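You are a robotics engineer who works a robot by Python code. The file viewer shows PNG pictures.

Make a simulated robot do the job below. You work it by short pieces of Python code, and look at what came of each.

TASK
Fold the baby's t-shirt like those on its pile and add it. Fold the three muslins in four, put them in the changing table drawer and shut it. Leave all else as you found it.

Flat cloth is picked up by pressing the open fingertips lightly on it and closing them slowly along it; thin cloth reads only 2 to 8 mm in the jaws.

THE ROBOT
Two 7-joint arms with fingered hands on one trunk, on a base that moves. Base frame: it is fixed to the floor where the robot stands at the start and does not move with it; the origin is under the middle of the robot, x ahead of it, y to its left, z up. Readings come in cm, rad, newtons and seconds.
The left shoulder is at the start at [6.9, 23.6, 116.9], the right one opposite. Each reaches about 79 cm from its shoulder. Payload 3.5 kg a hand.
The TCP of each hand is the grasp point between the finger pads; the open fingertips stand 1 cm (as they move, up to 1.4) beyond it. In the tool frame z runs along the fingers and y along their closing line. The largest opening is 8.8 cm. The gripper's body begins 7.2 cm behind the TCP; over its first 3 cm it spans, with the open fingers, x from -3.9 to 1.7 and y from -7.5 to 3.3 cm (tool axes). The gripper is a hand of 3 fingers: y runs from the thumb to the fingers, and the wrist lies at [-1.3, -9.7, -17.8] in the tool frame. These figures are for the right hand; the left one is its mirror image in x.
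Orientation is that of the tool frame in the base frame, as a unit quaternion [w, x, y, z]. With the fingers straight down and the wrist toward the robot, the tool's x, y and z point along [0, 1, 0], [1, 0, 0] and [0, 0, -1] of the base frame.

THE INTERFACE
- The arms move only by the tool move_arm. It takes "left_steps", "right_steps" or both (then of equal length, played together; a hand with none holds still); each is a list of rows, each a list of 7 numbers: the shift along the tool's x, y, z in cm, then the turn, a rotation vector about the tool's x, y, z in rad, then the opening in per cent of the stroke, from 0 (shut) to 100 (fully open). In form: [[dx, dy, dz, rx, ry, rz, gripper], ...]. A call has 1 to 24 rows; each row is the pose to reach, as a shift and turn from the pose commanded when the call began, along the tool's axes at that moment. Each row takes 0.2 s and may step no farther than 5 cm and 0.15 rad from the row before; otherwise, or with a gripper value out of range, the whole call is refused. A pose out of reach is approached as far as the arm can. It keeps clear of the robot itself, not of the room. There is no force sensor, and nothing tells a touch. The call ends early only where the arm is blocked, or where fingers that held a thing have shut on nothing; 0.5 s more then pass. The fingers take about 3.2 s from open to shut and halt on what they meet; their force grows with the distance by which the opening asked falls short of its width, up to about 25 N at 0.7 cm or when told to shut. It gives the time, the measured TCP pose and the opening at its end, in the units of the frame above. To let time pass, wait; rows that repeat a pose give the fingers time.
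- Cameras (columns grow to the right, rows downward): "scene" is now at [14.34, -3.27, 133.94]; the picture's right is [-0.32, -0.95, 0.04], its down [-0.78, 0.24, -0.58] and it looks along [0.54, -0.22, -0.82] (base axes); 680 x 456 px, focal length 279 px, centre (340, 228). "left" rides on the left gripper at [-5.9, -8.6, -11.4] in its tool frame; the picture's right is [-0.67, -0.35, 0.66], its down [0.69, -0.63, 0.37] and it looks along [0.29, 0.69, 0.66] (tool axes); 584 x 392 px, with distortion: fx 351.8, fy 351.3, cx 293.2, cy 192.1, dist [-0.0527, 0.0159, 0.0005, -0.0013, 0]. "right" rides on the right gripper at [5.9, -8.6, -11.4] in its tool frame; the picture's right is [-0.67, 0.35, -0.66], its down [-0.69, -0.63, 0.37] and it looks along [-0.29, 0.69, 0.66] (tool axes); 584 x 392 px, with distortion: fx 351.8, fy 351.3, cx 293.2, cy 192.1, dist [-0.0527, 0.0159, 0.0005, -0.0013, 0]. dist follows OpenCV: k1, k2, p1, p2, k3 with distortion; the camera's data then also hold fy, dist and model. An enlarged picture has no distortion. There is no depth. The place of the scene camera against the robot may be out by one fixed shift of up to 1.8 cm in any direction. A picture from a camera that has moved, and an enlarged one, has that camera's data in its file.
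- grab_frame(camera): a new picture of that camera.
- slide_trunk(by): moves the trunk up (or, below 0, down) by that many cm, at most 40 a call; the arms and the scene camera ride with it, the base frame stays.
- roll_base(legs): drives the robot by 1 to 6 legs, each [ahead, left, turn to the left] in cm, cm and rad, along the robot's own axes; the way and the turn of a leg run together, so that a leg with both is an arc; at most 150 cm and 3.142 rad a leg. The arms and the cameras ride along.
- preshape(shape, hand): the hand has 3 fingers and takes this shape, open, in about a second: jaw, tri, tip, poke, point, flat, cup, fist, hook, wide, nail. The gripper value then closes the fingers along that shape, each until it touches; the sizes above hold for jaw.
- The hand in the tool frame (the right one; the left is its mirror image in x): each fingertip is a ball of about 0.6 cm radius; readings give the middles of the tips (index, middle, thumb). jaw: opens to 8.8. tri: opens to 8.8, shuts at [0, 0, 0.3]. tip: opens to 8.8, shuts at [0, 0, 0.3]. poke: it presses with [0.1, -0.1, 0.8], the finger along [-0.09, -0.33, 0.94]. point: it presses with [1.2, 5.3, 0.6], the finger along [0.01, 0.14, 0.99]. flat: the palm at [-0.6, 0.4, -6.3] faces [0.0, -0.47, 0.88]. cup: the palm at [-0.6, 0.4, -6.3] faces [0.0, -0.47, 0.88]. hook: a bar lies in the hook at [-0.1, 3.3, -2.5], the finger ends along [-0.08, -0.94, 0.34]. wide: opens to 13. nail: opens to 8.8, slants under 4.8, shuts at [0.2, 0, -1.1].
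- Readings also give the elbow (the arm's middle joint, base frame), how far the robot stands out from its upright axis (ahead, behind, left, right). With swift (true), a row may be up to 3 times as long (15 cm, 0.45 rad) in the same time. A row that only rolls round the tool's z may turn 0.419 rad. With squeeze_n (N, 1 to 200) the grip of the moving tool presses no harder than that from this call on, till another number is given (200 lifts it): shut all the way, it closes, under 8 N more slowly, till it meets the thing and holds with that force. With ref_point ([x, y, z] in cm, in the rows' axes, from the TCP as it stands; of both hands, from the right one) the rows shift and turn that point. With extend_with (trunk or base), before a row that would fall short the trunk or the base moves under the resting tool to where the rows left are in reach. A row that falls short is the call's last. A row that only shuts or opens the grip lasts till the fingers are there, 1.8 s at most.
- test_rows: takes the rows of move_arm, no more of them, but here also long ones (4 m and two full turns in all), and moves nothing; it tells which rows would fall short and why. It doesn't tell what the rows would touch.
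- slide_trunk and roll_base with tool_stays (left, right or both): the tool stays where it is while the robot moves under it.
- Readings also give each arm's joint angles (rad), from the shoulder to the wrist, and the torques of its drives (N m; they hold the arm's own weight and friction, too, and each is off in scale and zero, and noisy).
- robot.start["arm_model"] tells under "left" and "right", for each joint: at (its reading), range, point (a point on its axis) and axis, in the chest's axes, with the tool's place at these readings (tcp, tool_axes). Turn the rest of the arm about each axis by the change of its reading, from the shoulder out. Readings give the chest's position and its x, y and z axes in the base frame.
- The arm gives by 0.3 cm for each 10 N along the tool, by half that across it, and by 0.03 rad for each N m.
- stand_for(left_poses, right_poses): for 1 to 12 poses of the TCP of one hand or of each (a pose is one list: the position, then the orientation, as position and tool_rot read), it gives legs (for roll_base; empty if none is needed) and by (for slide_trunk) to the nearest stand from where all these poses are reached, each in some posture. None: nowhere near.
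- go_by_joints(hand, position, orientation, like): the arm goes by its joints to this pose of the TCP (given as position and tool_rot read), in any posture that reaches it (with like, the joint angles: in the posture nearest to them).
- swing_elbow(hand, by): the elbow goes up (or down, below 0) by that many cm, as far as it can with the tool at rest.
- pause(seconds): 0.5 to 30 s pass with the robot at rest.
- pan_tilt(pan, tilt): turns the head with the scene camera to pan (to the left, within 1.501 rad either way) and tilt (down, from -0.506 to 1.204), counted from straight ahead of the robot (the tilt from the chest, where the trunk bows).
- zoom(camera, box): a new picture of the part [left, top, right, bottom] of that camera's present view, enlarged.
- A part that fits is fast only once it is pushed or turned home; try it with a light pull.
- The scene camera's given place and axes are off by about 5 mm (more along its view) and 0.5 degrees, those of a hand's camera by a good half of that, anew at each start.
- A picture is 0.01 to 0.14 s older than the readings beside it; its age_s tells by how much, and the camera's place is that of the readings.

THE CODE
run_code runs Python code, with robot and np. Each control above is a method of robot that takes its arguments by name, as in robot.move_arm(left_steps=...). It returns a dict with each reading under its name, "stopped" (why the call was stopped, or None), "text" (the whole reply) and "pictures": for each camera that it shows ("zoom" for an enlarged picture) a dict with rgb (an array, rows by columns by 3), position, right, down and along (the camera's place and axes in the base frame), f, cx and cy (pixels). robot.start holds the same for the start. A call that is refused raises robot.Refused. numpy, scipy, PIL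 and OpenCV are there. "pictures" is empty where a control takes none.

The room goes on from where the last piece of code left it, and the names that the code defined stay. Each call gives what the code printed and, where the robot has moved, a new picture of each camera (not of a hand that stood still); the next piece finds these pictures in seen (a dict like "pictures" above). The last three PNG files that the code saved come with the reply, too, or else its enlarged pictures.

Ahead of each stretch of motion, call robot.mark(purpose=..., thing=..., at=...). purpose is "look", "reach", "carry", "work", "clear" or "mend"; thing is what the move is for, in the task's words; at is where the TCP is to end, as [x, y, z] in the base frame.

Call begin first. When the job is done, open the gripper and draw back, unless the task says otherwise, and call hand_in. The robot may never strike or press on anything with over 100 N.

Request:
begin()

```text
The code runs in /workdir/runs/start0.
t: 0.0
left_position: [56.03, 2.18, 113.3]
left_tool_rot: [0.0, 0.707, 0.707, 0.001]
left_grip_width: 8.76
left_shape: jaw
left_fingertips: [[-0.52, 4.97, 0.19], [0.93, 5.03, 0.24], [0.03, -4.98, 0.09]]
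left_joint angles: [1.377, -0.264, 0.178, 1.541, 0.833, -2.796, 1.405]
left_joint torques: [14.89, 0.91, -1.26, 3.26, -0.16, -0.03, 0.18]
left_elbow: [31.7, 9.3, 107.0]
right_position: [38.37, -32.1, 82.7]
right_tool_rot: [-0.001, 0.707, 0.707, 0.0]
right_grip_width: 8.76
right_shape: jaw
right_fingertips: [[0.41, 4.95, 0.19], [-0.88, 5.0, 0.34], [-0.05, -5.01, 0.11]]
right_joint angles: [-0.01, 1.096, -0.236, 2.292, 0.897, -1.353, 1.201]
right_joint torques: [3.69, 7.83, 4.99, 2.67, -0.13, -0.02, 0.04]
right_elbow: [5.5, -50.5, 101.1]
trunk travel left (down, up): [-23.7, 21.7]
robot x, y, heading: [0.1, 0.11, -0.002]
stands out: [62.0, 23.0, 32.0, 58.0]
chest position: [1.09, -0.2, 116.05]
chest axes: [[0.9917, 0.0002, -0.1283], [0.0, 1.0, 0.0017], [0.1283, -0.0017, 0.9917]]
head pan, tilt: [-0.332, 0.833]
at 0 s; pictures: scene, right, left
```

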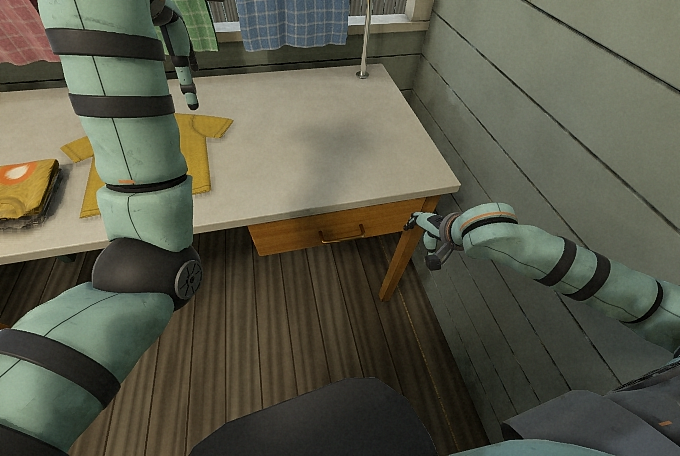

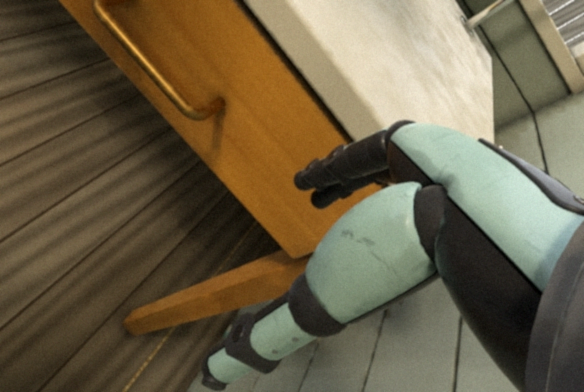

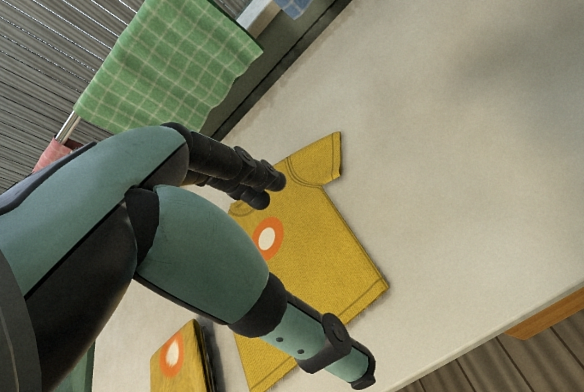

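```python
import json
s=robot.start
for k,v in s.items():
    if k=='pictures':
        for c,p in v.items():
            print(c,{kk:(vv if kk!='rgb' else vv.shape) for kk,vv in p.items()})
    elif k!='text': print(k,v)
print([m for m in dir(robot) if not m.startswith('_')])
r=robot.zoom(camera='left',box=[130,110,430,392])
```

```text
stopped None
t 0.0
left_position [56.03, 2.18, 113.3]
left_tool_rot [0.0, 0.707, 0.707, 0.001]
left_grip_width 8.76
left_shape jaw
left_fingertips [[-0.52, 4.97, 0.19], [0.93, 5.03, 0.24], [0.03, -4.98, 0.09]]
left_joint angles [1.377, -0.264, 0.178, 1.541, 0.833, -2.796, 1.405]
left_joint torques [14.89, 0.91, -1.26, 3.26, -0.16, -0.03, 0.18]
left_elbow [31.7, 9.3, 107.0]
right_position [38.37, -32.1, 82.7]
right_tool_rot [-0.001, 0.707, 0.707, 0.0]
right_grip_width 8.76
right_shape jaw
right_fingertips [[0.41, 4.95, 0.19], [-0.88, 5.0, 0.34], [-0.05, -5.01, 0.11]]
right_joint angles [-0.01, 1.096, -0.236, 2.292, 0.897, -1.353, 1.201]
right_joint torques [3.69, 7.83, 4.99, 2.67, -0.13, -0.02, 0.04]
right_elbow [5.5, -50.5, 101.1]
trunk travel left (down, up) [-23.7, 21.7]
robot x, y, heading [0.1, 0.11, -0.002]
stands out [62.0, 23.0, 32.0, 58.0]
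chest position [1.09, -0.2, 116.05]
chest axes [[0.9917, 0.0002, -0.1283], [0.0, 1.0, 0.0017], [0.1283, -0.0017, 0.9917]]
head pan, tilt [-0.332, 0.833]
scene {'position': array([ 14.34,  -3.27, 133.94]), 'right': array([-0.3227, -0.9457,  0.0401]), 'down': array([-0.7804,  0.2418, -0.5766]), 'along': array([ 0.5356, -0.2174, -0.816 ]), 'f': 279.2, 'cx': 340.0, 'cy': 228.0, 'age_s': 0.034, 'rgb': (456, 680, 3)}
right {'position': array([ 29.9 , -26.36,  94.05]), 'right': array([ 0.3508, -0.67  ,  0.6543]), 'down': array([-0.6284, -0.6864, -0.3659]), 'along': array([ 0.6943, -0.2827, -0.6618]), 'f': 351.8, 'cx': 293.2, 'cy': 192.1, 'fy': 351.3, 'dist': array([-0.0527,  0.0159,  0.0005, -0.0013,  0.    ]), 'model': 'radial', 'age_s': 0.048, 'rgb': (392, 584, 3)}
left {'position': array([ 47.48,  -3.71, 124.67]), 'right': array([-0.3463, -0.6695, -0.6571]), 'down': array([-0.6306,  0.6848, -0.3653]), 'along': array([ 0.6946,  0.2879, -0.6593]), 'f': 351.8, 'cx': 293.2, 'cy': 192.1, 'fy': 351.3, 'dist': array([-0.0527,  0.0159,  0.0005, -0.0013,  0.    ]), 'model': 'radial', 'age_s': 0.049, 'rgb': (392, 584, 3)}
arm_model {'left': {'at': [1.37654, -0.26285, 0.1782, 1.54043, 0.83217, -2.79567, 1.40551], 'range': [[-1.15192, 2.96706], [-0.40143, 2.56563], [-2.56563, 2.56563], [0.03491, 2.51327], [-2.86234, 2.86234], [-2.86234, 2.86234], [-3.00197, 3.00197]], 'point': [[3.7, 17.5, 0.06], [5.65, 23.77, 1.59], [13.15, 19.59, -1.22], [31.47, 9.46, -5.02], [36.63, 6.77, 2.6], [42.57, 3.87, 20.88], [46.43, 3.86, 16.96]], 'axis': [[0.0005, -0.9558, -0.2939], [0.1906, -0.2884, 0.9383], [-0.8306, 0.4622, 0.3108], [-0.4812, -0.8764, 0.0172], [-0.3054, 0.1492, -0.9405], [-0.9594, -0.1432, -0.243], [-0.7019, 0.0014, 0.7123]], 'slides': [False, False, False, False, False, False, False], 'tcp':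 [54.52, 2.57, 4.54], 'tool_axes': [[-0.0002, 1.0, -0.0022], [0.9913, 0.0005, 0.1319], [0.1319, -0.0022, -0.9913]]}, 'right': {'at': [-0.01012, 1.09572, -0.23579, 2.29232, 0.89745, -1.35263, 1.19991], 'range': [[-1.15192, 2.96706], [-0.40143, 2.56563], [-2.56563, 2.56563], [0.03491, 2.51327], [-2.86234, 2.86234], [-2.86234, 2.86234], [-3.00197, 3.00197]], 'point': [[3.69, -17.1, 0.12], [3.67, -23.84, 0.13], [3.61, -31.88, -3.99], [6.29, -50.34, -14.22], [14.84, -45.99, -14.33], [29.09, -33.05, -11.62], [32.94, -33.06, -15.54]], 'axis': [[-0.001, -0.9548, 0.2971], [-1.0, 0.0032, 0.0071], [-0.0061, -0.89, -0.4559], [0.2384, -0.444, 0.8637], [0.7331, 0.6656, 0.1398], [0.9266, -0.313, 0.2087], [0.7001, -0.0015, -0.714]], 'slides': [False, False, False, False, False, False, False], 'tcp': [40.99, -31.82, -28.0], 'tool_axes': [[-0.0003, 1.0, -0.0024], [0.9916, 0.0006, 0.1294], [0.1294, -0.0024, -0.9916]]}}
['Refused', 'start']
at 0 s; pictures: 002_zoom.png
```

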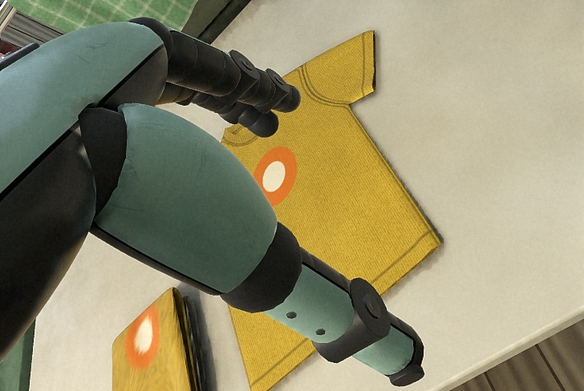

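```python
import cv2, time
from PIL import Image, ImageDraw
from scipy.spatial.transform import Rotation as Rot
np.set_printoptions(precision=2,suppress=True,linewidth=160)
def ray(p,u,v):
    if 'dist' in p and p['dist'] is not None:
        K=np.array([[p['f'],0,p['cx']],[0,p.get('fy',p['f']),p['cy']],[0,0,1]])
        x,y=cv2.undistortPoints(np.array([[[u,v]]],float),K,np.array(p['dist'],float))[0,0]
    else:
        x=(u-p['cx'])/p['f']; y=(v-p['cy'])/p.get('fy',p['f'])
    d=np.array(p['along'])+x*np.array(p['right'])+y*np.array(p['down'])
    return np.array(p['position'],float),d/np.linalg.norm(d)
def onz(p,u,v,z):
    o,d=ray(p,u,v); return o+d*(z-o[2])/d[2]
def onx(p,u,v,x):
    o,d=ray(p,u,v); return o+d*(x-o[0])/d[0]
def proj(p,P):
    P=np.atleast_2d(np.array(P,float))-np.array(p['position'])
    c=np.stack([P@np.array(p['right']),P@np.array(p['down']),P@np.array(p['along'])],1)
    x=c[:,0]/c[:,2]; y=c[:,1]/c[:,2]
    if 'dist' in p and p['dist'] is not None:
        k1,k2,p1,p2,k3=p['dist']; r2=x*x+y*y; g=1+k1*r2+k2*r2**2+k3*r2**3
        x,y=x*g+2*p1*x*y+p2*(r2+2*x*x), y*g+p1*(r2+2*y*y)+2*p2*x*y
    return np.stack([p['cx']+p['f']*x,p['cy']+p.get('fy',p['f'])*y],1)
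def tri(*obs):
    A=np.zeros((3,3));b=np.zeros(3);L=[]
    for p,u,v in obs:
        o,d=ray(p,u,v);M=np.eye(3)-np.outer(d,d);A+=M;b+=M@o;L.append((o,M))
    X=np.linalg.solve(A,b)
    return X,[round(float(np.linalg.norm(M@(X-o))),2) for o,M in L]
def save(p,name,scale=1):
    im=Image.fromarray(p['rgb'] if isinstance(p,dict) else p)
    if scale!=1: im=im.resize((int(im.width*scale),int(im.height*scale)),Image.BICUBIC)
    im.save(name)
S0=robot.start['pictures']
robot.mark(purpose='look',thing='the muslins, the t-shirt and its pile',at=[56.03,2.18,113.3])
r=robot.pan_tilt(pan=0.25,tilt=0.5)
print(r['text'])
```

```text
t: 1.4
left_position: [56.05, 2.18, 113.27]
left_tool_rot: [-0.001, 0.707, 0.707, 0.001]
left_grip_width: 8.76
left_shape: jaw
left_fingertips: [[-0.52, 4.97, 0.19], [0.93, 5.03, 0.24], [0.03, -4.98, 0.09]]
left_joint angles: [1.377, -0.262, 0.178, 1.539, 0.833, -2.796, 1.405]
left_joint torques: [14.82, 1.01, -1.1, 3.27, -0.17, -0.09, 0.19]
left_elbow: [31.7, 9.3, 107.1]
right_position: [38.4, -32.07, 82.72]
right_tool_rot: [-0.001, 0.707, 0.707, 0.0]
right_grip_width: 8.78
right_shape: jaw
right_fingertips: [[0.41, 4.95, 0.19], [-0.88, 5.0, 0.34], [-0.05, -5.01, 0.11]]
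right_joint angles: [-0.007, 1.096, -0.237, 2.292, 0.901, -1.354, 1.201]
right_joint torques: [3.78, 8.02, 5.15, 2.36, -0.16, -0.02, 0.06]
right_elbow: [5.6, -50.5, 101.1]
trunk travel left (down, up): [-23.7, 21.7]
robot x, y, heading: [0.1, 0.11, -0.002]
stands out: [62.0, 23.0, 32.0, 58.0]
chest position: [1.1, -0.2, 116.05]
chest axes: [[0.9917, 0.0002, -0.1283], [0.0, 1.0, 0.0017], [0.1283, -0.0017, 0.9917]]
head pan, tilt: [0.248, 0.497]
at 1 s; pictures: scene
```

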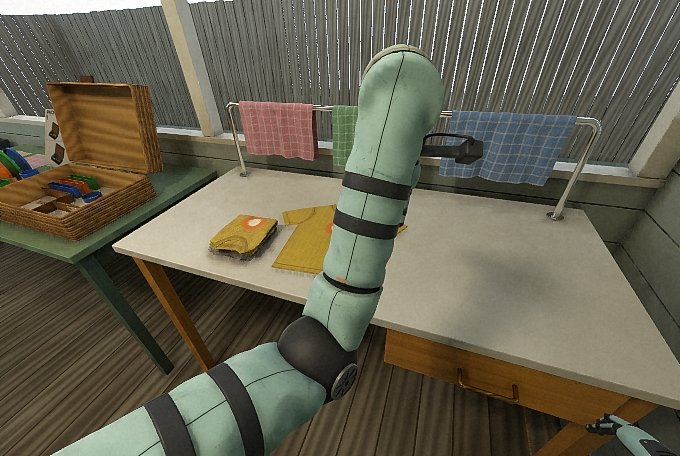

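```python
S1=seen['scene']
z1=robot.zoom(camera='scene',box=[190,190,330,285])['pictures']['zoom']
z2=robot.zoom(camera='scene',box=[210,80,380,195])['pictures']['zoom']
z3=robot.zoom(camera='scene',box=[420,90,620,225])['pictures']['zoom']
print({k:v for k,v in z1.items() if k!='rgb'})
```

```text
{'position': array([ 16.59,   2.47, 137.14]), 'right': array([ 0.24, -0.97, -0.03]), 'down': array([-0.57, -0.12, -0.81]), 'along': array([ 0.78,  0.22, -0.58]), 'f': 1340.3, 'cx': 724.0, 'cy': 182.4, 'age_s': 0.027}
at 1 s; pictures: 005_zoom.png, 006_zoom.png, 007_zoom.png
```

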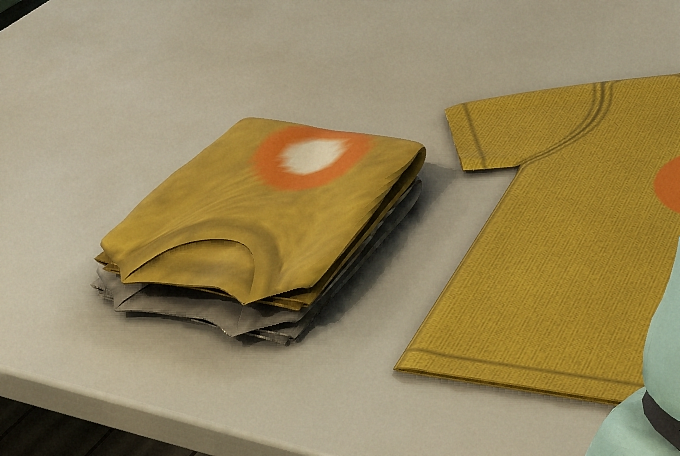

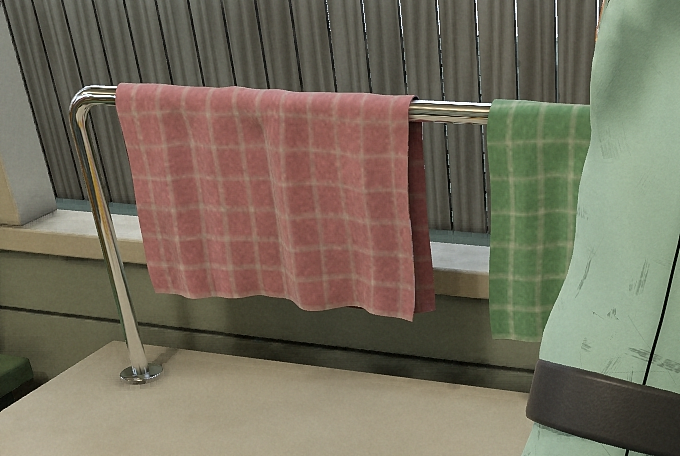

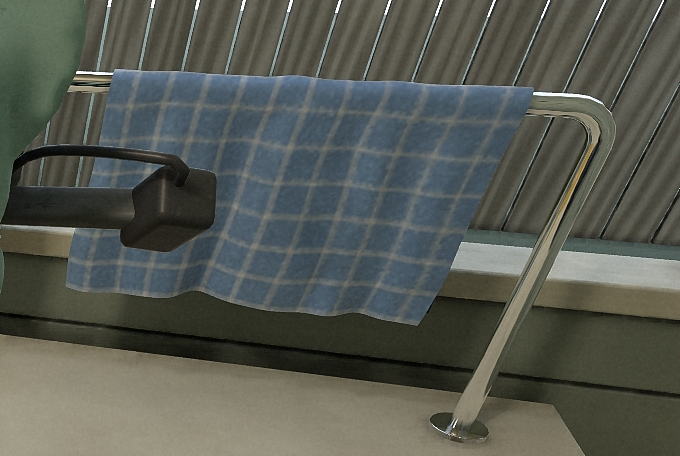

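```python
L0=S0['left'];R0=S0['right'];C0=S0['scene']
print('sleeve top',tri((C0,233.5,120),(L0,341,131.5)))
print('sleeve bot',tri((C0,222,137.5),(L0,341,176)))
print('hem R',tri((C0,211,190),(L0,389.5,289)))
print('post R',tri((C0,362,75),(S1,555,216)))
print('table far R',tri((C0,382,64),(S1,583,209),(R0,490,45)))
print('handle R',tri((C0,362,226),(R0,218,103),(S1,514,387)))
save(C0,'a.png',2);save(L0,'b.png',2);save(R0,'c.png',2)
```

```text
sleeve top (array([90.33,  0.69, 85.83]), [0.02, 0.02])
sleeve bot (array([83.01,  4.71, 86.1 ]), [0.29, 0.29])
hem R (array([65.22,  8.65, 85.27]), [0.09, 0.09])
post R (array([108.74, -46.03,  84.02]), [0.1, 0.1])
table far R (array([111.16, -53.67,  85.73]), [0.87, 0.73, 1.45])
handle R (array([ 53.57, -25.29,  72.49]), [0.29, 0.04, 0.26])
at 1 s; pictures: a.png, b.png, c.png
```

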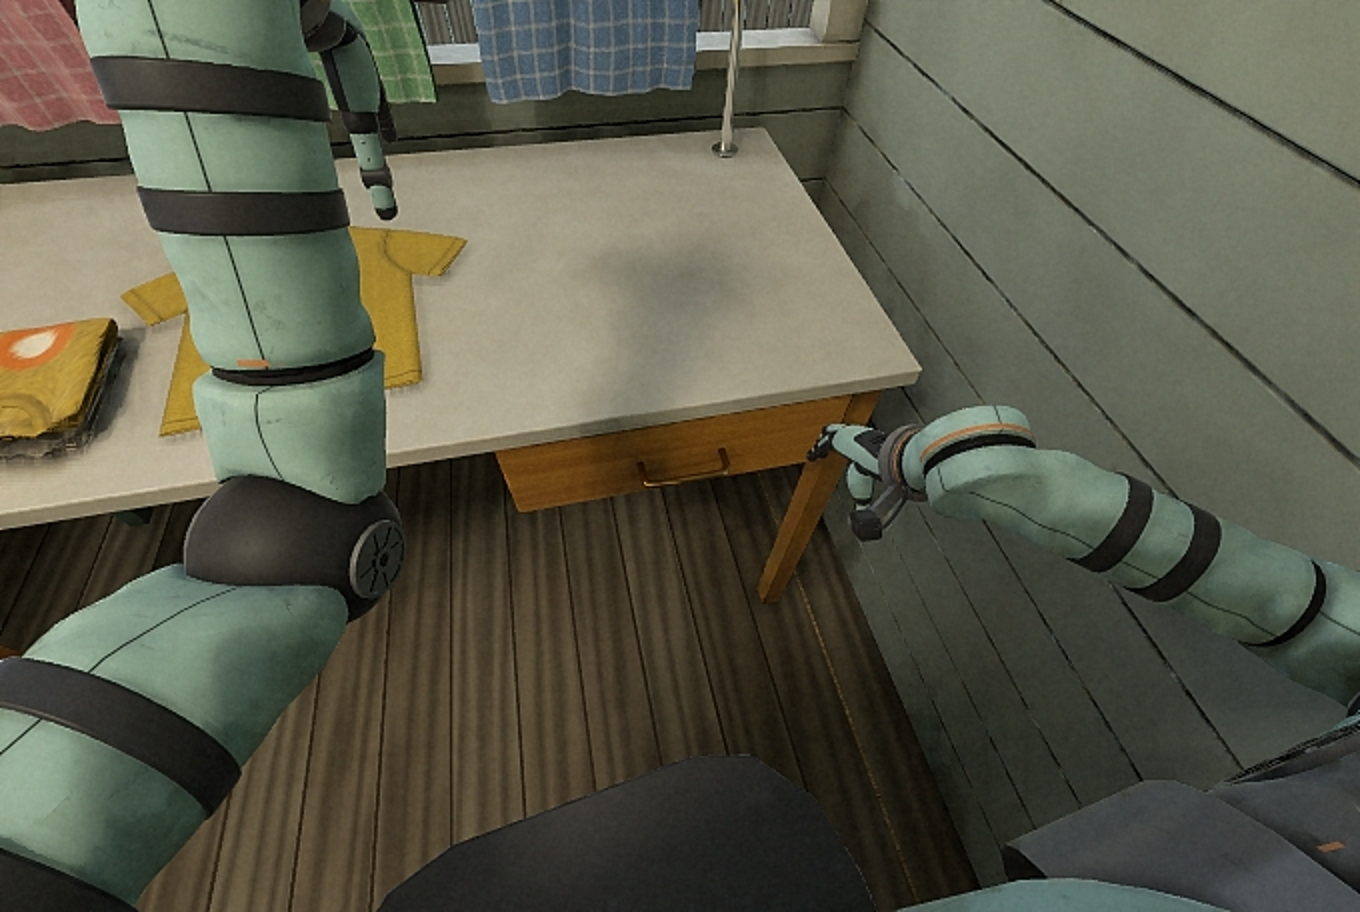

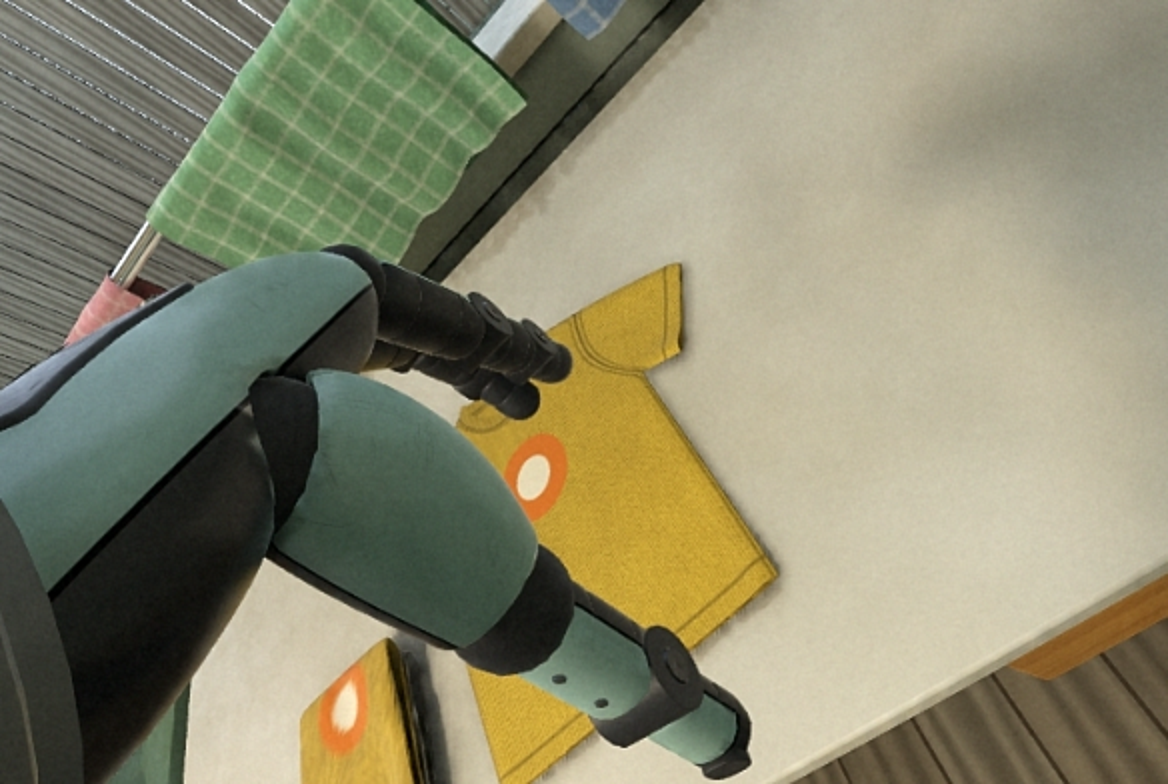

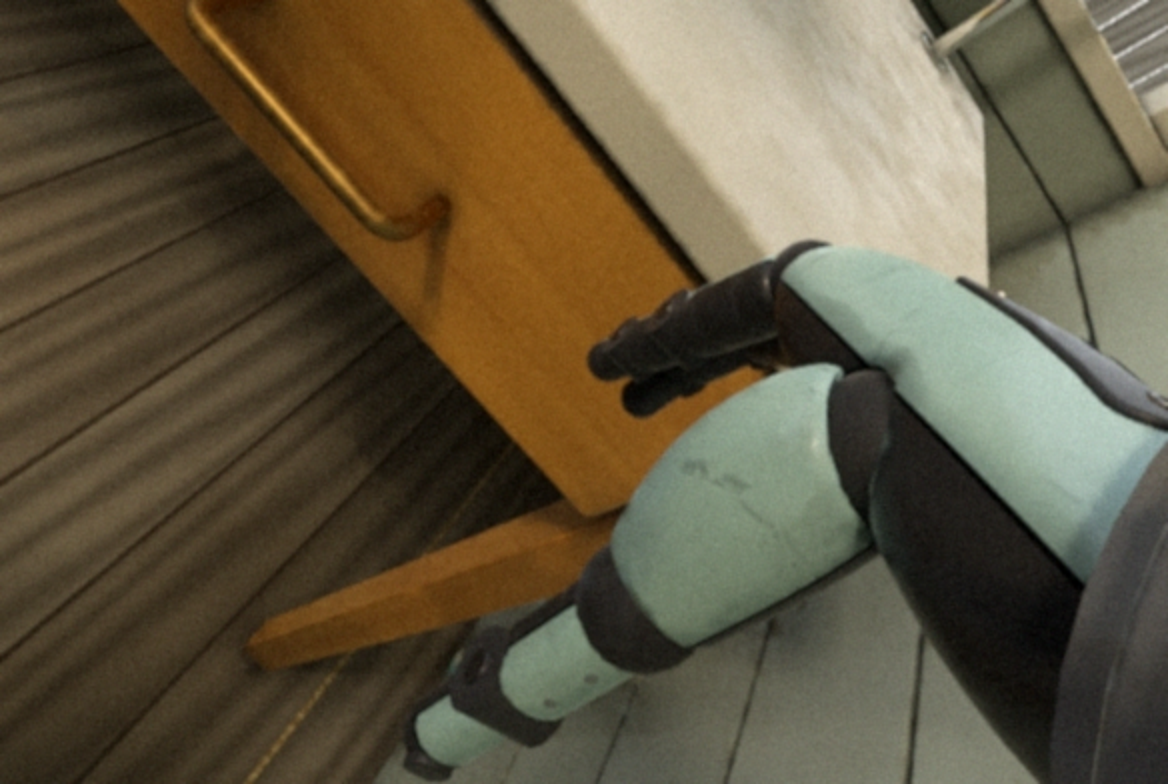

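```python
def Rq(q): return Rot.from_quat([q[1],q[2],q[3],q[0]])
def qR(R):
    x,y,z,w=R.as_quat(); return [float(w),float(x),float(y),float(z)]
def tips(r,h): return np.array(r[h+'_position'])+Rq(r[h+'_tool_rot']).apply(np.array(r[h+'_fingertips']))
print(tips(s,'left'),proj(C0,tips(s,'left'))*2)
print(tips(s,'right'),proj(C0,tips(s,'right'))*2)
print(proj(L0,tips(s,'left'))*2, proj(R0,tips(s,'right'))*2)
for z in (84,85):
    print('z',z)
    for n,p,u,v in [('tab nearR',C0,460,185.5),('tab farR',C0,382,64),('tab edge',C0,0,256),('tab nearL',S1,113,245),('tab farL',S1,238,167),('tab farR',S1,583,209),('postL',S1,243,174),('postR',S1,555,216),
     ('slR top',C0,233.5,120),('slR bot',C0,222,137.5),('pitR',C0,206,137),('hemR',C0,211,190),('hemL',C0,80,217),('slL top',C0,60.5,148),('slL bot',C0,75,163),
     ('L slR top',L0,341,131.5),('L slR bot',L0,341,176),('L pit',L0,322.5,186),('L hemR',L0,389.5,289),('L hemL',L0,250,392),
     ('z hemL',z1,393,369),('z pitL',z1,522,166),('z slLbot',z1,463,170),('z slLtop',z1,444,109)]:
        print(n,onz(p,u,v,z))
print('pile top yellow')
for z in (87,88,89):
  print([onz(z1,u,v,z) for u,v in [(243,118),(424,143),(318,293),(100,243)]])
```

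```text
[[ 61.     1.66 113.12]
 [ 61.06   3.11 113.07]
 [ 51.05   2.21 113.2 ]] [[399.45 139.15]
 [378.64 141.79]
 [398.2  213.55]]
[[ 43.32 -31.69  82.5 ]
 [ 43.37 -32.98  82.35]
 [ 33.36 -32.15  82.6 ]] [[815.6  457.5 ]
 [825.12 455.19]
 [862.89 530.42]]
[[560.4  360.43]
 [525.61 396.92]
 [724.01 737.6 ]] [[613.97 363.29]
 [642.23 397.52]
 [442.72 741.61]]
z 84
tab nearR [ 50.56 -49.68  84.  ]
tab farR [114.53 -56.43  84.  ]
tab edge [60.36 48.61 84.  ]
tab nearL [64.97 90.16 84.  ]
tab farL [127.46  83.17  84.  ]
tab farR [115.48 -56.68  84.  ]
postL [120.57  76.47  84.  ]
postR [108.94 -46.18  84.  ]
slR top [93.21  0.82 84.  ]
slR bot [85.84  4.76 84.  ]
pitR [87.23  8.89 84.  ]
hemR [66.58  9.06 84.  ]
hemL [66.46 36.04 84.  ]
slL top [92.57 44.44 84.  ]
slL bot [85.35 40.02 84.  ]
L slR top [92.35  0.92 84.  ]
L slR bot [85.06  5.48 84.  ]
L pit [86.37  8.94 84.  ]
L hemR [65.76  8.95 84.  ]
L hemL [66.73 35.83 84.  ]
z hemL [66.37 36.51 84.  ]
z pitL [87.19 36.6  84.  ]
z slLbot [85.91 40.5  84.  ]
z slLtop [93.05 45.09 84.  ]
z 85
tab nearR [ 49.84 -48.75  85.  ]
tab farR [112.52 -55.37  85.  ]
tab edge [59.44 47.57 85.  ]
tab nearL [64.06 88.51 85.  ]
tab farL [125.38  81.65  85.  ]
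tab farR [113.62 -55.57  85.  ]
postL [118.61  75.08  85.  ]
postR [107.2  -45.26  85.  ]
slR top [91.63  0.74 85.  ]
slR bot [84.41  4.6  85.  ]
pitR [85.77  8.65 85.  ]
hemR [65.54  8.81 85.  ]
hemL [65.41 35.25 85.  ]
slL top [91.   43.48 85.  ]
slL bot [83.93 39.15 85.  ]
L slR top [91.25  0.81 85.  ]
L slR bot [84.14  5.25 85.  ]
L pit [85.41  8.63 85.  ]
L hemR [65.31  8.64 85.  ]
L hemL [66.25 34.86 85.  ]
z hemL [65.43 35.87 85.  ]
z pitL [85.86 35.96 85.  ]
z slLbot [84.6  39.78 85.  ]
z slLtop [91.62 44.28 85.  ]
pile top yellow
[array([84.86, 56.29, 87.  ]), array([84.45, 42.26, 87.  ]), array([68.55, 41.76, 87.  ]), array([70.1 , 57.54, 87.  ])]
[array([83.5 , 55.21, 88.  ]), array([83.1 , 41.47, 88.  ]), array([67.52, 40.98, 88.  ]), array([69.04, 56.44, 88.  ])]
[array([82.14, 54.14, 89.  ]), array([81.75, 40.67, 89.  ]), array([66.48, 40.19, 89.  ]), array([67.97, 55.34, 89.  ])]
at 1 s; pictures: none, as the robot has not moved
```

```python
print('green BR',tri((C0,217.5,50.5),(L0,263,51.5)))
print('green TL',tri((z2,492,99),(L0,73.5,108)))
print('pink TR',tri((z2,416,96),(L0,54,138)))
print('blue BL',tri((C0,245.5,51),(L0,294,19),(z3,66,287)))
A=np.array([107.2,-45.26,0]);B=np.array([118.6,75.08,0]);u=(B-A)/np.linalg.norm(B-A);n=np.array([u[1],-u[0],0])
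print(u,n)
def onpl(p,uu,vv,P,n):
    o,d=ray(p,uu,vv);return o+d*((P-o)@n)/(d@n)
for nm,p,uu,vv,off in [('pink TL',z2,118,84,0),('pink TR',z2,416,96,0),('pink BL',z2,155,292,-1),('pink BR',z2,413,320,-1),('pink back BR',z2,435,311,1),('green TL',z2,492,99,0),('green BL',z2,492,338,-1),('green BR',C0,217.5,50.5,-1),('blue TL',z3,114,69,0),('blue TR',z3,533,88,0),('blue BL',z3,66,287,-1),('blue BR',z3,418,326,-1),('rail top',z2,450,101,0),('rail bot',z2,450,123,0)]:
    print(nm,onpl(p,uu,vv,A+n*off,n))
print('wall floor',[onz(C0,uu/2,vv/2,0) for uu,vv in [(975,895),(900,720),(845,590)]])
print('leg foot',onz(C0,768/2,600/2,0),onz(R0,128,327,0))
print('base front',[[onz(C0,uu/2,vv/2,z) for uu,vv in [(720,755),(470,840),(820,815)]] for z in (20,50,70)])
za=robot.zoom(camera='scene',box=[200,205,290,268])['pictures']['zoom']
zb=robot.zoom(camera='left',box=[140,310,250,392])['pictures']['zoom']
zc=robot.zoom(camera='left',box=[205,165,305,235])['pictures']['zoom']
```

```text
green BR (array([104.4 ,   0.2 ,  98.16]), [0.13, 0.13])
green TL (array([114.15,  30.2 , 115.57]), [0.39, 0.39])
pink TR (array([112.1 ,  36.35, 116.03]), [0.49, 0.49])
blue BL (array([109.24,  -7.34,  95.38]), [0.16, 0.22, 0.13])
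[0.09 1.   0.  ] [ 1.   -0.09  0.  ]
pink TL [117.96  68.29 115.77]
pink TR [115.01  37.2  115.88]
pink BL [117.01  68.88  95.48]
pink BR [114.19  39.1   95.48]
pink back BR [116.04  37.4   95.79]
green TL [114.34  30.11 115.91]
green BL [113.41  30.9   94.52]
green BR [110.51   0.32  95.66]
blue TL [110.71  -8.17 115.87]
blue TR [107.76 -39.38 115.85]
blue BL [109.78  -7.47  95.25]
blue BR [106.87 -38.18  95.2 ]
rail top [114.71  34.01 115.6 ]
rail bot [114.72  34.15 113.78]
wall floor [array([-12.32, -59.81,   0.  ]), array([ 19.27, -62.66,   0.  ]), array([ 50.29, -65.63,   0.  ])]
leg foot [ 53.96 -45.77   0.  ] [ 53.65 -45.82   0.  ]
base front [[array([ 23.95, -19.08,  20.  ]), array([25.51, 25.  , 20.  ]), array([  9.79, -32.23,  20.  ])], [array([ 21.42, -14.92,  50.  ]), array([22.57, 17.55, 50.  ]), array([ 10.98, -24.6 ,  50.  ])], [array([ 19.73, -12.14,  70.  ]), array([20.61, 12.59, 70.  ]), array([ 11.78, -19.52,  70.  ])]]
at 1 s; pictures: 008_zoom.png, 009_zoom.png, 010_zoom.png
```

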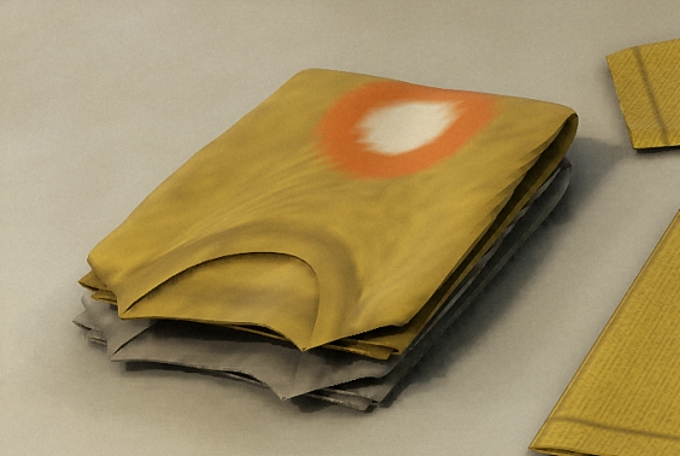

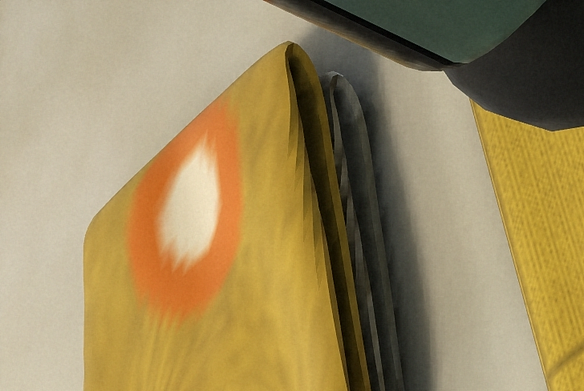

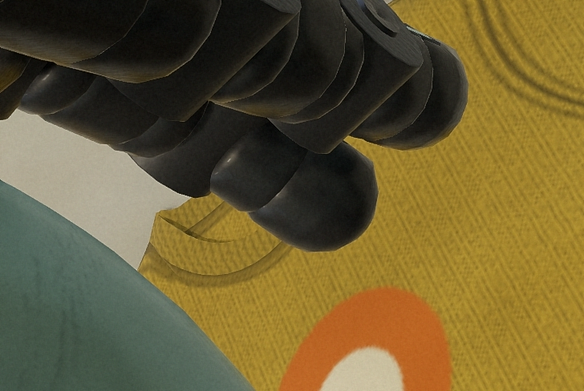

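```python
from scipy.optimize import least_squares
AM=robot.start['arm_model']
def rodr(a,t):
    a=np.array(a)/np.linalg.norm(a);K=np.array([[0,-a[2],a[1]],[a[2],0,-a[0]],[-a[1],a[0],0]])
    return np.eye(3)+np.sin(t)*K+(1-np.cos(t))*K@K
def fk(h,q):
    m=AM[h];R=np.eye(3);t=np.zeros(3);pts=[];ax=[]
    for i in range(7):
        p=np.array(m['point'][i]);pts.append(R@p+t);ax.append(R@np.array(m['axis'][i]))
        Ri=rodr(m['axis'][i],q[i]-m['at'][i]);t=R@(p-Ri@p)+t;R=R@Ri
    return R@np.array(m['tcp'])+t,R@np.array(m['tool_axes']).T,np.array(pts),np.array(ax)
def chest(r): return np.array(r['chest position']),np.array(r['chest axes']).T
def chest_at(x,y,hd,z=116.05,pitch=0.1287,dx=1.0):
    Rz=Rot.from_euler('z',hd).as_matrix()
    return np.array([x,y,z])+Rz@np.array([dx,-0.3,0]),Rz@Rot.from_euler('y',pitch).as_matrix()
def ik(h,P,R,ch,q0,it=60):
    c,Rc=ch;Pl=Rc.T@(np.array(P)-c);Rl=Rc.T@R.as_matrix();q=np.array(q0,float);rg=np.array(AM[h]['range'])
    for k in range(it):
        p,Rm,pts,ax=fk(h,q)
        e=np.r_[Pl-p,20*Rot.from_matrix(Rl@Rm.T).as_rotvec()]
        if np.linalg.norm(e)<0.02:break
        J=np.vstack([np.cross(ax,p-pts).T,20*ax.T])
        w=np.clip(np.minimum(q-rg[:,0],rg[:,1]-q)/0.4,0.05,1)
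        Jw=J*w;dq=w*(Jw.T@np.linalg.solve(Jw@Jw.T+1.0*np.eye(6),e))
        dq*=min(1,0.3/np.abs(dq).max());q=np.clip(q+dq,rg[:,0]+0.02,rg[:,1]-0.02)
    return q,np.linalg.norm(e),c+Rc@pts[3],c+Rc@pts[5]
D0=Rq([0,2**-.5,2**-.5,0])
def ori(yaw,pitch=0,roll=0):
    # yaw: heading of tool y (thumb->fingers), deg; pitch>0: tips lean toward tool +y; roll about tool y
    return Rot.from_euler('z',yaw,degrees=True)*D0*Rot.from_euler('x',-pitch,degrees=True)*Rot.from_euler('y',roll,degrees=True)
print(ori(0,30).as_matrix())
for h in('left','right'):
    c,Rc=chest(r);p,Rm,pts,ax=fk(h,r[h+'_joint angles']);print(c+Rc@p,c+Rc@pts[3],c+Rc@pts[5])
print('pile corners')
print(tri((za,577,113),(zb,290,41)),tri((za,303,69),(zb,86,232)))
print('grey',tri((za,570,160),(zb,334,72)))
print('print', onz(zc,365,385,85), 'neck',onz(zc,158,212,85),onz(zc,225,243,85))
t=robot.test_rows(right_steps=[[0,0,-15,0,0,0,100],[20,20,-15,0,0,0,100]])
print(t)
```

```text
[[ 0.    0.87  0.5 ]
 [ 1.    0.    0.  ]
 [ 0.    0.5  -0.87]]
[ 55.77   2.39 113.56] [ 31.68   9.29 107.06] [ 46.03   3.64 131.3 ]
[ 38.19 -31.9   83.  ] [  5.59 -50.51 101.06] [ 28.51 -33.2  100.78]
pile corners
(array([81.93, 40.7 , 88.17]), [0.34, 0.34]) (array([81.89, 53.9 , 88.75]), [0.4, 0.4])
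grey (array([81.01, 40.93, 86.23]), [0.38, 0.38])
print [86.41 21.56 85.  ] neck [100.15  26.92  85.  ] [96.11 24.62 85.  ]
{'stopped': None, 'text': 'every row is in reach\nright fingertips at the last pose, as now bent (base frame): [[63.2, -11.5, 97.7], [63.3, -12.9, 97.6], [53.3, -12.0, 97.8]]', 'every row is in reach': '', 'right fingertips at the last pose, as now bent (base frame)': [[63.2, -11.5, 97.7], [63.3, -12.9, 97.6], [53.3, -12.0, 97.8]], 'pictures': {}}
at 1 s; pictures: scene
```

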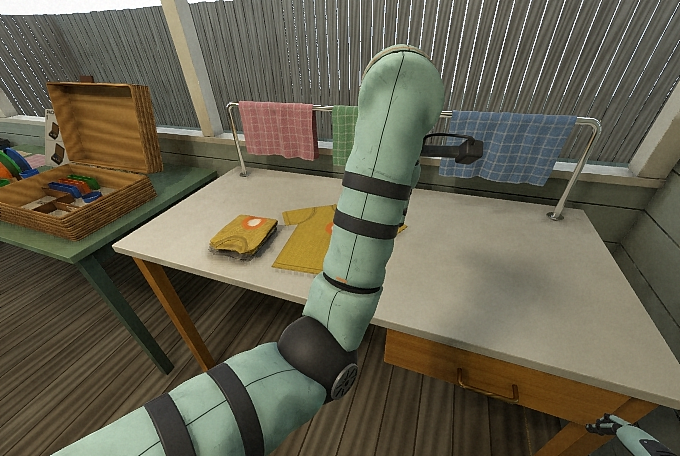

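```python
rng=np.random.default_rng(0)
def margin(h,q):
    rg=np.array(AM[h]['range']);return np.minimum(q-rg[:,0],rg[:,1]-q).min()
def sols(h,P,R,ch,n=30):
    out=[];rg=np.array(AM[h]['range'])
    for k in range(n):
        q,e,el,w=ik(h,P,R,ch,rng.uniform(rg[:,0]*0.7,rg[:,1]*0.7),80)
        if e<0.1: out.append((q,el,w))
    return out
def follow(h,poses,ch,q0,verbose=True):
    q=np.array(q0);res=[]
    for i,(P,R) in enumerate(poses):
        if i>0:
            P0,R0_=poses[i-1];n=int(max(np.linalg.norm(np.array(P)-P0)/4,(R0_.inv()*R).magnitude()/0.12))+1
            for k in range(1,n):
                q,e,el,w=ik(h,np.array(P0)+(np.array(P)-P0)*k/n,R0_*Rot.from_rotvec((R0_.inv()*R).as_rotvec()*k/n),ch,q)
        q,e,el,w=ik(h,P,R,ch,q);res.append((q,e,el,w))
        if verbose: print(h[0],np.array(P),'q',q,'e %.2f m %.2f'%(e,margin(h,q)),'el',el.round(0),'w',w.round(0))
    return res
qR0=np.array(r['right_joint angles']);qL0=np.array(r['left_joint angles'])
ch=chest_at(30,8,0)
RP=[([68.4,-24.1,82.7],ori(0)),([72,-20,98],ori(20)),([90.3,3.7,100],ori(60)),([90.3,3.7,85.5],ori(60)),([90,-5,128],ori(90,30,0)),([90,24,100],ori(75)),([90,10,87],ori(75))]
follow('right',RP,ch,qR0)
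LP=[([86,10,113.3],ori(0)),([67.2,14,100],ori(-80)),([67.2,10.7,85.5],ori(-80)),([67,-5,121],ori(-80,30)),([67,22,92],ori(-80)),([67,19,87],ori(-80))]
follow('left',LP,ch,qL0)
for q,el,w in sols('left',[67.2,10.7,85.5],ori(-80),ch,14): print(q,el,margin('left',q).round(2))
```

```text
r [ 68.4 -24.1  82.7] q [ 0.    1.09 -0.25  2.28  0.89 -1.35  1.19] e 0.01 m 0.24 el [ 36. -42. 101.] w [ 59. -25. 100.]
r [ 72 -20  98] q [ 0.42  1.35 -0.18  2.31  1.57 -1.45  0.99] e 0.00 m 0.21 el [ 44. -45. 110.] w [ 63. -24. 116.]
r [ 90.3   3.7 100. ] q [ 1.28  0.51 -0.62  1.26  1.7  -1.58  0.19] e 0.01 m 0.92 el [ 65. -22. 109.] w [ 87.  -5. 118.]
r [90.3  3.7 85.5] q [ 1.07  0.4  -0.65  1.12  1.48 -1.3  -0.09] e 0.00 m 0.80 el [ 62. -21. 102.] w [ 87.  -5. 103.]
r [ 90  -5 128] q [ 1.81  0.62 -0.3   0.43  2.64 -2.2  -0.29] e 0.01 m 0.23 el [ 66. -21. 126.] w [ 91. -22. 139.]
r [ 90  24 100] q [ 1.79 -0.09 -0.87  0.19  1.98 -1.3  -0.43] e 0.55 m 0.16 el [ 63.  -0. 118.] w [ 88.  14. 118.]
r [90 10 87] q [ 1.54  0.01 -0.69  0.05  1.93 -1.36 -0.83] e 2.34 m 0.02 el [ 65.  -5. 112.] w [ 92.   1. 105.]
l [ 86.   10.  113.3] q [ 1.37 -0.23  0.14  1.52  0.87 -2.79  1.44] e 0.01 m 0.08 el [ 62.  18. 107.] w [ 76.  11. 131.]
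l [ 67.2  14.  100. ] q [ 0.76  0.2  -0.16  2.2   2.33 -2.84  1.03] e 0.00 m 0.02 el [56. 34. 93.] w [ 67.  24. 118.]
l [67.2 10.7 85.5] q [ 0.32 -0.38 -0.04  2.04  1.38 -2.67  0.03] e 0.00 m 0.02 el [42. 20. 89.] w [ 67.  20. 103.]
l [ 67  -5 121] q [ 1.25 -0.38  0.03  1.96  1.66 -2.46  0.79] e 0.00 m 0.02 el [ 58.  15. 104.] w [ 65.  12. 132.]
l [67 22 92] q [ 0.45  0.21  0.02  2.21  2.26 -2.84  0.64] e 0.00 m 0.02 el [48. 37. 89.] w [ 67.  32. 110.]
l [67 19 87] q [ 0.35 -0.04  0.02  2.14  1.95 -2.84  0.37] e 0.01 m 0.02 el [44. 30. 87.] w [ 67.  29. 105.]
[ 1.53  0.9  -1.74  2.08 -2.16  0.56 -2.98] [ 63.49  45.76 116.51] 0.02
[ 0.32 -0.38 -0.04  2.04  1.38 -2.67  0.03] [42.02 19.94 88.69] 0.02
[ 0.93  0.79 -1.04  2.07 -2.35  1.18  2.76] [ 57.88  47.76 102.25] 0.25
[ 0.81  0.72 -0.9   2.07 -2.44  1.34  2.63] [56.1  46.78 98.92] 0.37
[ 1.53  0.9  -1.74  2.08 -2.16  0.56 -2.98] [ 63.48  45.77 116.48] 0.02
[ 1.92  0.73 -2.21  2.07 -2.84  0.19 -1.87] [ 65.16  38.85 125.3 ] 0.02
[ 0.51  0.34 -0.5   2.05  1.48 -1.9   0.19] [49.5  39.07 89.82] 0.46
[ 1.04  0.84 -1.17  2.08 -2.28  1.06  2.86] [ 59.24  48.13 105.09] 0.14
[ 0.32 -0.38 -0.04  2.04  1.38 -2.67  0.03] [42.04 19.94 88.69] 0.02
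at 1 s; pictures: none, as the robot has not moved
```

```python
for b in [(34,6,0.3)]:
    ch=chest_at(*b);print('base',b)
    RP=[([90.3,3.7,100],ori(60)),([90.3,3.7,85.5],ori(60)),([89,-2,128],ori(60,20,0)),([88,28,100],ori(60)),([88,14,87],ori(60))]
    follow('right',RP,ch,[1.0,0.8,-0.8,1.5,1.5,-1.3,0.2])
    LP=[([67.2,12,100],ori(-80)),([67.2,10.7,85.5],ori(-80)),([66,-2,121],ori(-80,25)),([65,27,92],ori(-80)),([65,23,87],ori(-80))]
    follow('left',LP,ch,[0.9,0.8,-1.0,2.07,1.3,-1.2,-0.3])
    ss=sols('left',LP[0][0],LP[0][1],ch,40)
    for q,el,w in sorted(ss,key=lambda s:s[1][2]): 
        if q[5]<0: print(q,el.round(0),margin('left',q).round(2))
```

```text
base (34, 6, 0.3)
r [ 90.3   3.7 100. ] q [ 1.04  1.08 -0.66  1.83  1.74 -1.42  0.53] e 0.00 m 0.69 el [ 73. -30. 111.] w [ 87.  -5. 118.]
r [90.3  3.7 85.5] q [ 0.79  0.92 -0.71  1.72  1.42 -1.16  0.33] e 0.00 m 0.80 el [ 70. -29. 103.] w [ 87.  -5. 103.]
r [ 89  -2 128] q [ 1.36  1.36 -0.38  1.72  2.24 -1.54  0.5 ] e 0.00 m 0.62 el [ 71. -33. 122.] w [ 83. -16. 141.]
r [ 88  28 100] q [ 1.46  0.45 -0.97  1.33  1.49 -1.39  0.77] e 0.00 m 0.85 el [ 77.  -8. 112.] w [ 84.  19. 118.]
r [88 14 87] q [ 1.05  0.77 -0.96  1.68  1.3  -1.16  0.63] e 0.00 m 0.84 el [ 74. -22. 105.] w [ 84.   5. 105.]
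l [ 67.2  12.  100. ] q [ 1.31  0.65 -0.96  2.09  1.91 -1.43  0.34] e 0.00 m 0.42 el [ 57.  48. 110.] w [ 67.  22. 118.]
l [67.2 10.7 85.5] q [ 1.    0.53 -1.09  1.97  1.54 -1.31  0.12] e 0.00 m 0.55 el [ 54.  46. 100.] w [ 67.  20. 103.]
l [ 66  -2 121] q [ 1.62  0.36 -0.68  1.94  1.87 -1.27  0.57] e 0.00 m 0.58 el [ 63.  38. 117.] w [ 64.  14. 133.]
l [65 27 92] q [ 0.81  0.96 -0.69  2.16  2.   -1.5  -0.13] e 0.00 m 0.36 el [ 44.  56. 104.] w [ 65.  37. 110.]
l [65 23 87] q [ 0.75  0.82 -0.79  2.12  1.79 -1.46 -0.11] e 0.00 m 0.39 el [ 45.  53. 100.] w [ 65.  33. 105.]
[ 0.83 -0.03 -0.36  2.07  2.26 -2.84  0.93] [54. 31. 94.] 0.02
[ 0.84 -0.03 -0.36  2.07  2.26 -2.84  0.93] [54. 31. 94.] 0.02
[ 0.84 -0.03 -0.36  2.07  2.26 -2.84  0.93] [54. 31. 94.] 0.02
[ 0.84 -0.03 -0.36  2.07  2.26 -2.84  0.93] [54. 31. 94.] 0.02
[ 0.84 -0.02 -0.36  2.07  2.23 -2.8   0.9 ] [54. 32. 94.] 0.06
[ 0.91  0.15 -0.47  2.07  2.04 -2.39  0.66] [55. 36. 96.] 0.44
[ 1.05  0.38 -0.64  2.08  1.94 -1.96  0.5 ] [ 56.  42. 101.] 0.43
[ 1.21  0.57 -0.83  2.09  1.91 -1.62  0.4 ] [ 57.  46. 107.] 0.42
[ 1.38  0.69 -1.03  2.1   1.91 -1.34  0.31] [ 57.  48. 112.] 0.42
[ 1.54  0.77 -1.21  2.1   1.92 -1.11  0.24] [ 58.  49. 117.] 0.41
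[ 1.6   0.79 -1.27  2.1   1.92 -1.04  0.21] [ 57.  49. 119.] 0.41
[ 1.74  0.82 -1.43  2.11  1.95 -0.88  0.14] [ 57.  49. 122.] 0.41
[ 1.82  0.83 -1.52  2.11  1.98 -0.78  0.09] [ 57.  48. 125.] 0.41
[ 2.    0.82 -1.73  2.11  2.08 -0.58 -0.05] [ 57.  46. 129.] 0.41
[ 2.44  0.63 -2.22  2.09 -2.84 -0.26 -1.4 ] [ 55.  38. 139.] 0.02
at 1 s; pictures: none, as the robot has not moved
```

```python
from scipy.interpolate import PchipInterpolator
ST={'r':r,'cmd':{},'g':{'left':100,'right':100}}
LOG=[]
def sync(r,hands=('left','right')):
    ST['r']=r
    for h in hands: ST['cmd'][h]=(np.array(r[h+'_position'],float),Rq(r[h+'_tool_rot']))
sync(r)
def brief(r,tq=False):
    print('t',r.get('t'),'stopped',r['stopped'],'base',r['robot x, y, heading'],'chest',r['chest position'],'out',r['stands out'])
    for h in('left','right'):
        P,R=ST['cmd'][h];Pm=np.array(r[h+'_position']);Rm=Rq(r[h+'_tool_rot'])
        print(' ',h[0],Pm,'err',Pm-P,'%.3f'%(R.inv()*Rm).magnitude(),'w',r[h+'_grip_width'],'el',r[h+'_elbow'],'q',np.array(r[h+'_joint angles']),'tips',r[h+'_fingertips'])
        if tq: print('    tq',r[h+'_joint torques'])
def torows(h,poses):
    P0,R0_=ST['cmd'][h]
    return [[float(x) for x in np.r_[R0_.inv().apply(np.array(P)-P0),(R0_.inv()*R).as_rotvec(),np.clip(g,0,100)]] for P,R,g in poses]
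def play(left=None,right=None,show=True,test=False,**kw):
    n=len(left if left is not None else right);r=None
    k=int(np.ceil(n/24));m=int(np.ceil(n/k))
    for a in range(0,n,m):
        args={}
        for h,ps in(('left',left),('right',right)):
            if ps is not None: args[h+'_steps']=torows(h,ps[a:a+m])
        if test:
            print(robot.test_rows(**args)['text']);continue
        r=robot.move_arm(**args,**kw);ST['r']=r;LOG.append(r)
        for h,ps in(('left',left),('right',right)):
            if ps is not None: P,R,g=ps[a:a+m][-1];ST['cmd'][h]=(np.array(P,float),R);ST['g'][h]=g
        if r['stopped'] or 'short' in r['text']:
            print(r['text']);brief(r);sync(r);raise RuntimeError('stopped')
    if show and r: brief(r)
    return r
def path(left=None,right=None,v=3.5,w=0.12,nmin=2,ease=True):
    # waypoints (P,R,g) for each hand (same count); smooth, synchronised
    W={}
    for h,ws in(('left',left),('right',right)):
        if ws is None: continue
        P,R=ST['cmd'][h];g=ST['g'][h];L=[(P,R,g)]
        for x in ws:
            x=list(x)+[None]*(3-len(x))
            L.append((np.array(x[0],float) if x[0] is not None else L[-1][0],x[1] if x[1] is not None else L[-1][1],x[2] if x[2] is not None else L[-1][2]))
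        W[h]=L
    m=len(next(iter(W.values())));T=[0]
    for i in range(1,m):
        T.append(T[-1]+max(0.3,*[max(np.linalg.norm(L[i][0]-L[i-1][0])/v,(L[i-1][1].inv()*L[i][1]).magnitude()/w,abs(L[i][2]-L[i-1][2])/8) for L in W.values()]))
    n=max(nmin,int(np.ceil(T[-1]))+(1 if ease else 0))
    while True:
        sp=np.ones(n)
        if ease and n>=4: sp[0]=sp[-1]=0.45; sp[1]=sp[-2]=0.85
        ts=np.cumsum(sp)/sp.sum()*T[-1];out={};ok=True
        for h,L in W.items():
            X=np.array([np.r_[P,(L[0][1].inv()*R).as_rotvec(),g] for P,R,g in L])
            Y=PchipInterpolator(T,X)(ts);ps=[(y[:3],L[0][1]*Rot.from_rotvec(y[3:6]),float(y[6])) for y in Y];out[h]=ps
            full=[L[0]]+ps
            for a,b in zip(full,full[1:]):
                if np.linalg.norm(a[0]-b[0])>4.9 or (a[1].inv()*b[1]).magnitude()>0.145: ok=False
        if ok: return out
        n+=1
def go(left=None,right=None,v=3.5,w=0.12,nmin=2,ease=True,show=True,test=False,**kw):
    return play(**path(left,right,v,w,nmin,ease),show=show,test=test,**kw)
def base(r=None): return np.array((r or ST['r'])['robot x, y, heading'],float)
def rel(P,R,frm,to):
    # a pose wanted when the base is at 'frm', expressed for the base standing at 'to'
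    Z=Rot.from_euler('z',to[2]-frm[2]);return Z.apply(np.array(P,float)-[frm[0],frm[1],0])+[to[0],to[1],0],Z*R
B1=(34,6,0.3)
Pr,Rr=rel([88,1,100],ori(60),B1,base());Pl,Rl=rel([67.2,14,100],ori(-80),B1,base())
print(Pr,Pl)
robot.mark(purpose='reach',thing="the baby's t-shirt",at=[float(x) for x in Pr])
r=go(right=[([39,-31,94],ori(14),90),(Pr,Rr,70)])
robot.mark(purpose='reach',thing="the baby's t-shirt",at=[float(x) for x in Pl])
r=robot.go_by_joints(hand='left',position=[float(x) for x in Pl],orientation=qR(Rl),like=[1.31,0.67,-0.96,2.09,1.91,-1.43,0.34]);sync(r,['left']);brief(r)
r=robot.pan_tilt(pan=0.0,tilt=0.95);ST['r']=r
```

```text
[ 50.17 -20.72 100.  ] [ 34.18  -2.13 100.  ]
t 3.6 stopped None base [0.1, 0.11, -0.002] chest [1.2, -0.15, 116.09] out [62.0, 23.0, 32.0, 55.0]
  l [ 56.06   2.18 113.27] err [0.01 0.   0.  ] 0.000 w 8.76 el [31.6, 9.2, 107.1] q [ 1.38 -0.27  0.18  1.54  0.83 -2.8   1.41] tips [[-0.52, 4.97, 0.19], [0.93, 5.03, 0.24], [0.03, -4.98, 0.09]]
  r [ 50.09 -20.72  99.97] err [-0.08  0.   -0.03] 0.003 w 6.29 el [24.1, -47.1, 108.5] q [ 0.88  1.1  -0.47  1.97  1.76 -1.53  0.58] tips [[0.51, 3.88, 0.37], [-0.93, 3.75, 0.29], [0.05, -3.66, 0.31]]
t 6.1 stopped None base [0.1, 0.11, -0.002] chest [1.14, -0.08, 116.14] out [56.0, 23.0, 42.0, 55.0]
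  l [ 34.17  -2.14 100.04] err [0. 0. 0.] 0.000 w 8.76 el [34.1, 35.2, 111.1] q [ 1.31  0.73 -0.96  2.13  1.93 -1.4   0.29] tips [[-0.52, 4.97, 0.19], [0.93, 5.03, 0.24], [0.03, -4.98, 0.09]]
  r [ 50.13 -20.68 100.01] err [-0.04  0.04  0.01] 0.002 w 6.23 el [24.1, -47.0, 108.5] q [ 0.88  1.09 -0.47  1.97  1.76 -1.53  0.58] tips [[0.51, 3.7, 0.38], [-0.93, 3.75, 0.29], [0.05, -3.66, 0.31]]
at 7 s; pictures: scene, right, left
```

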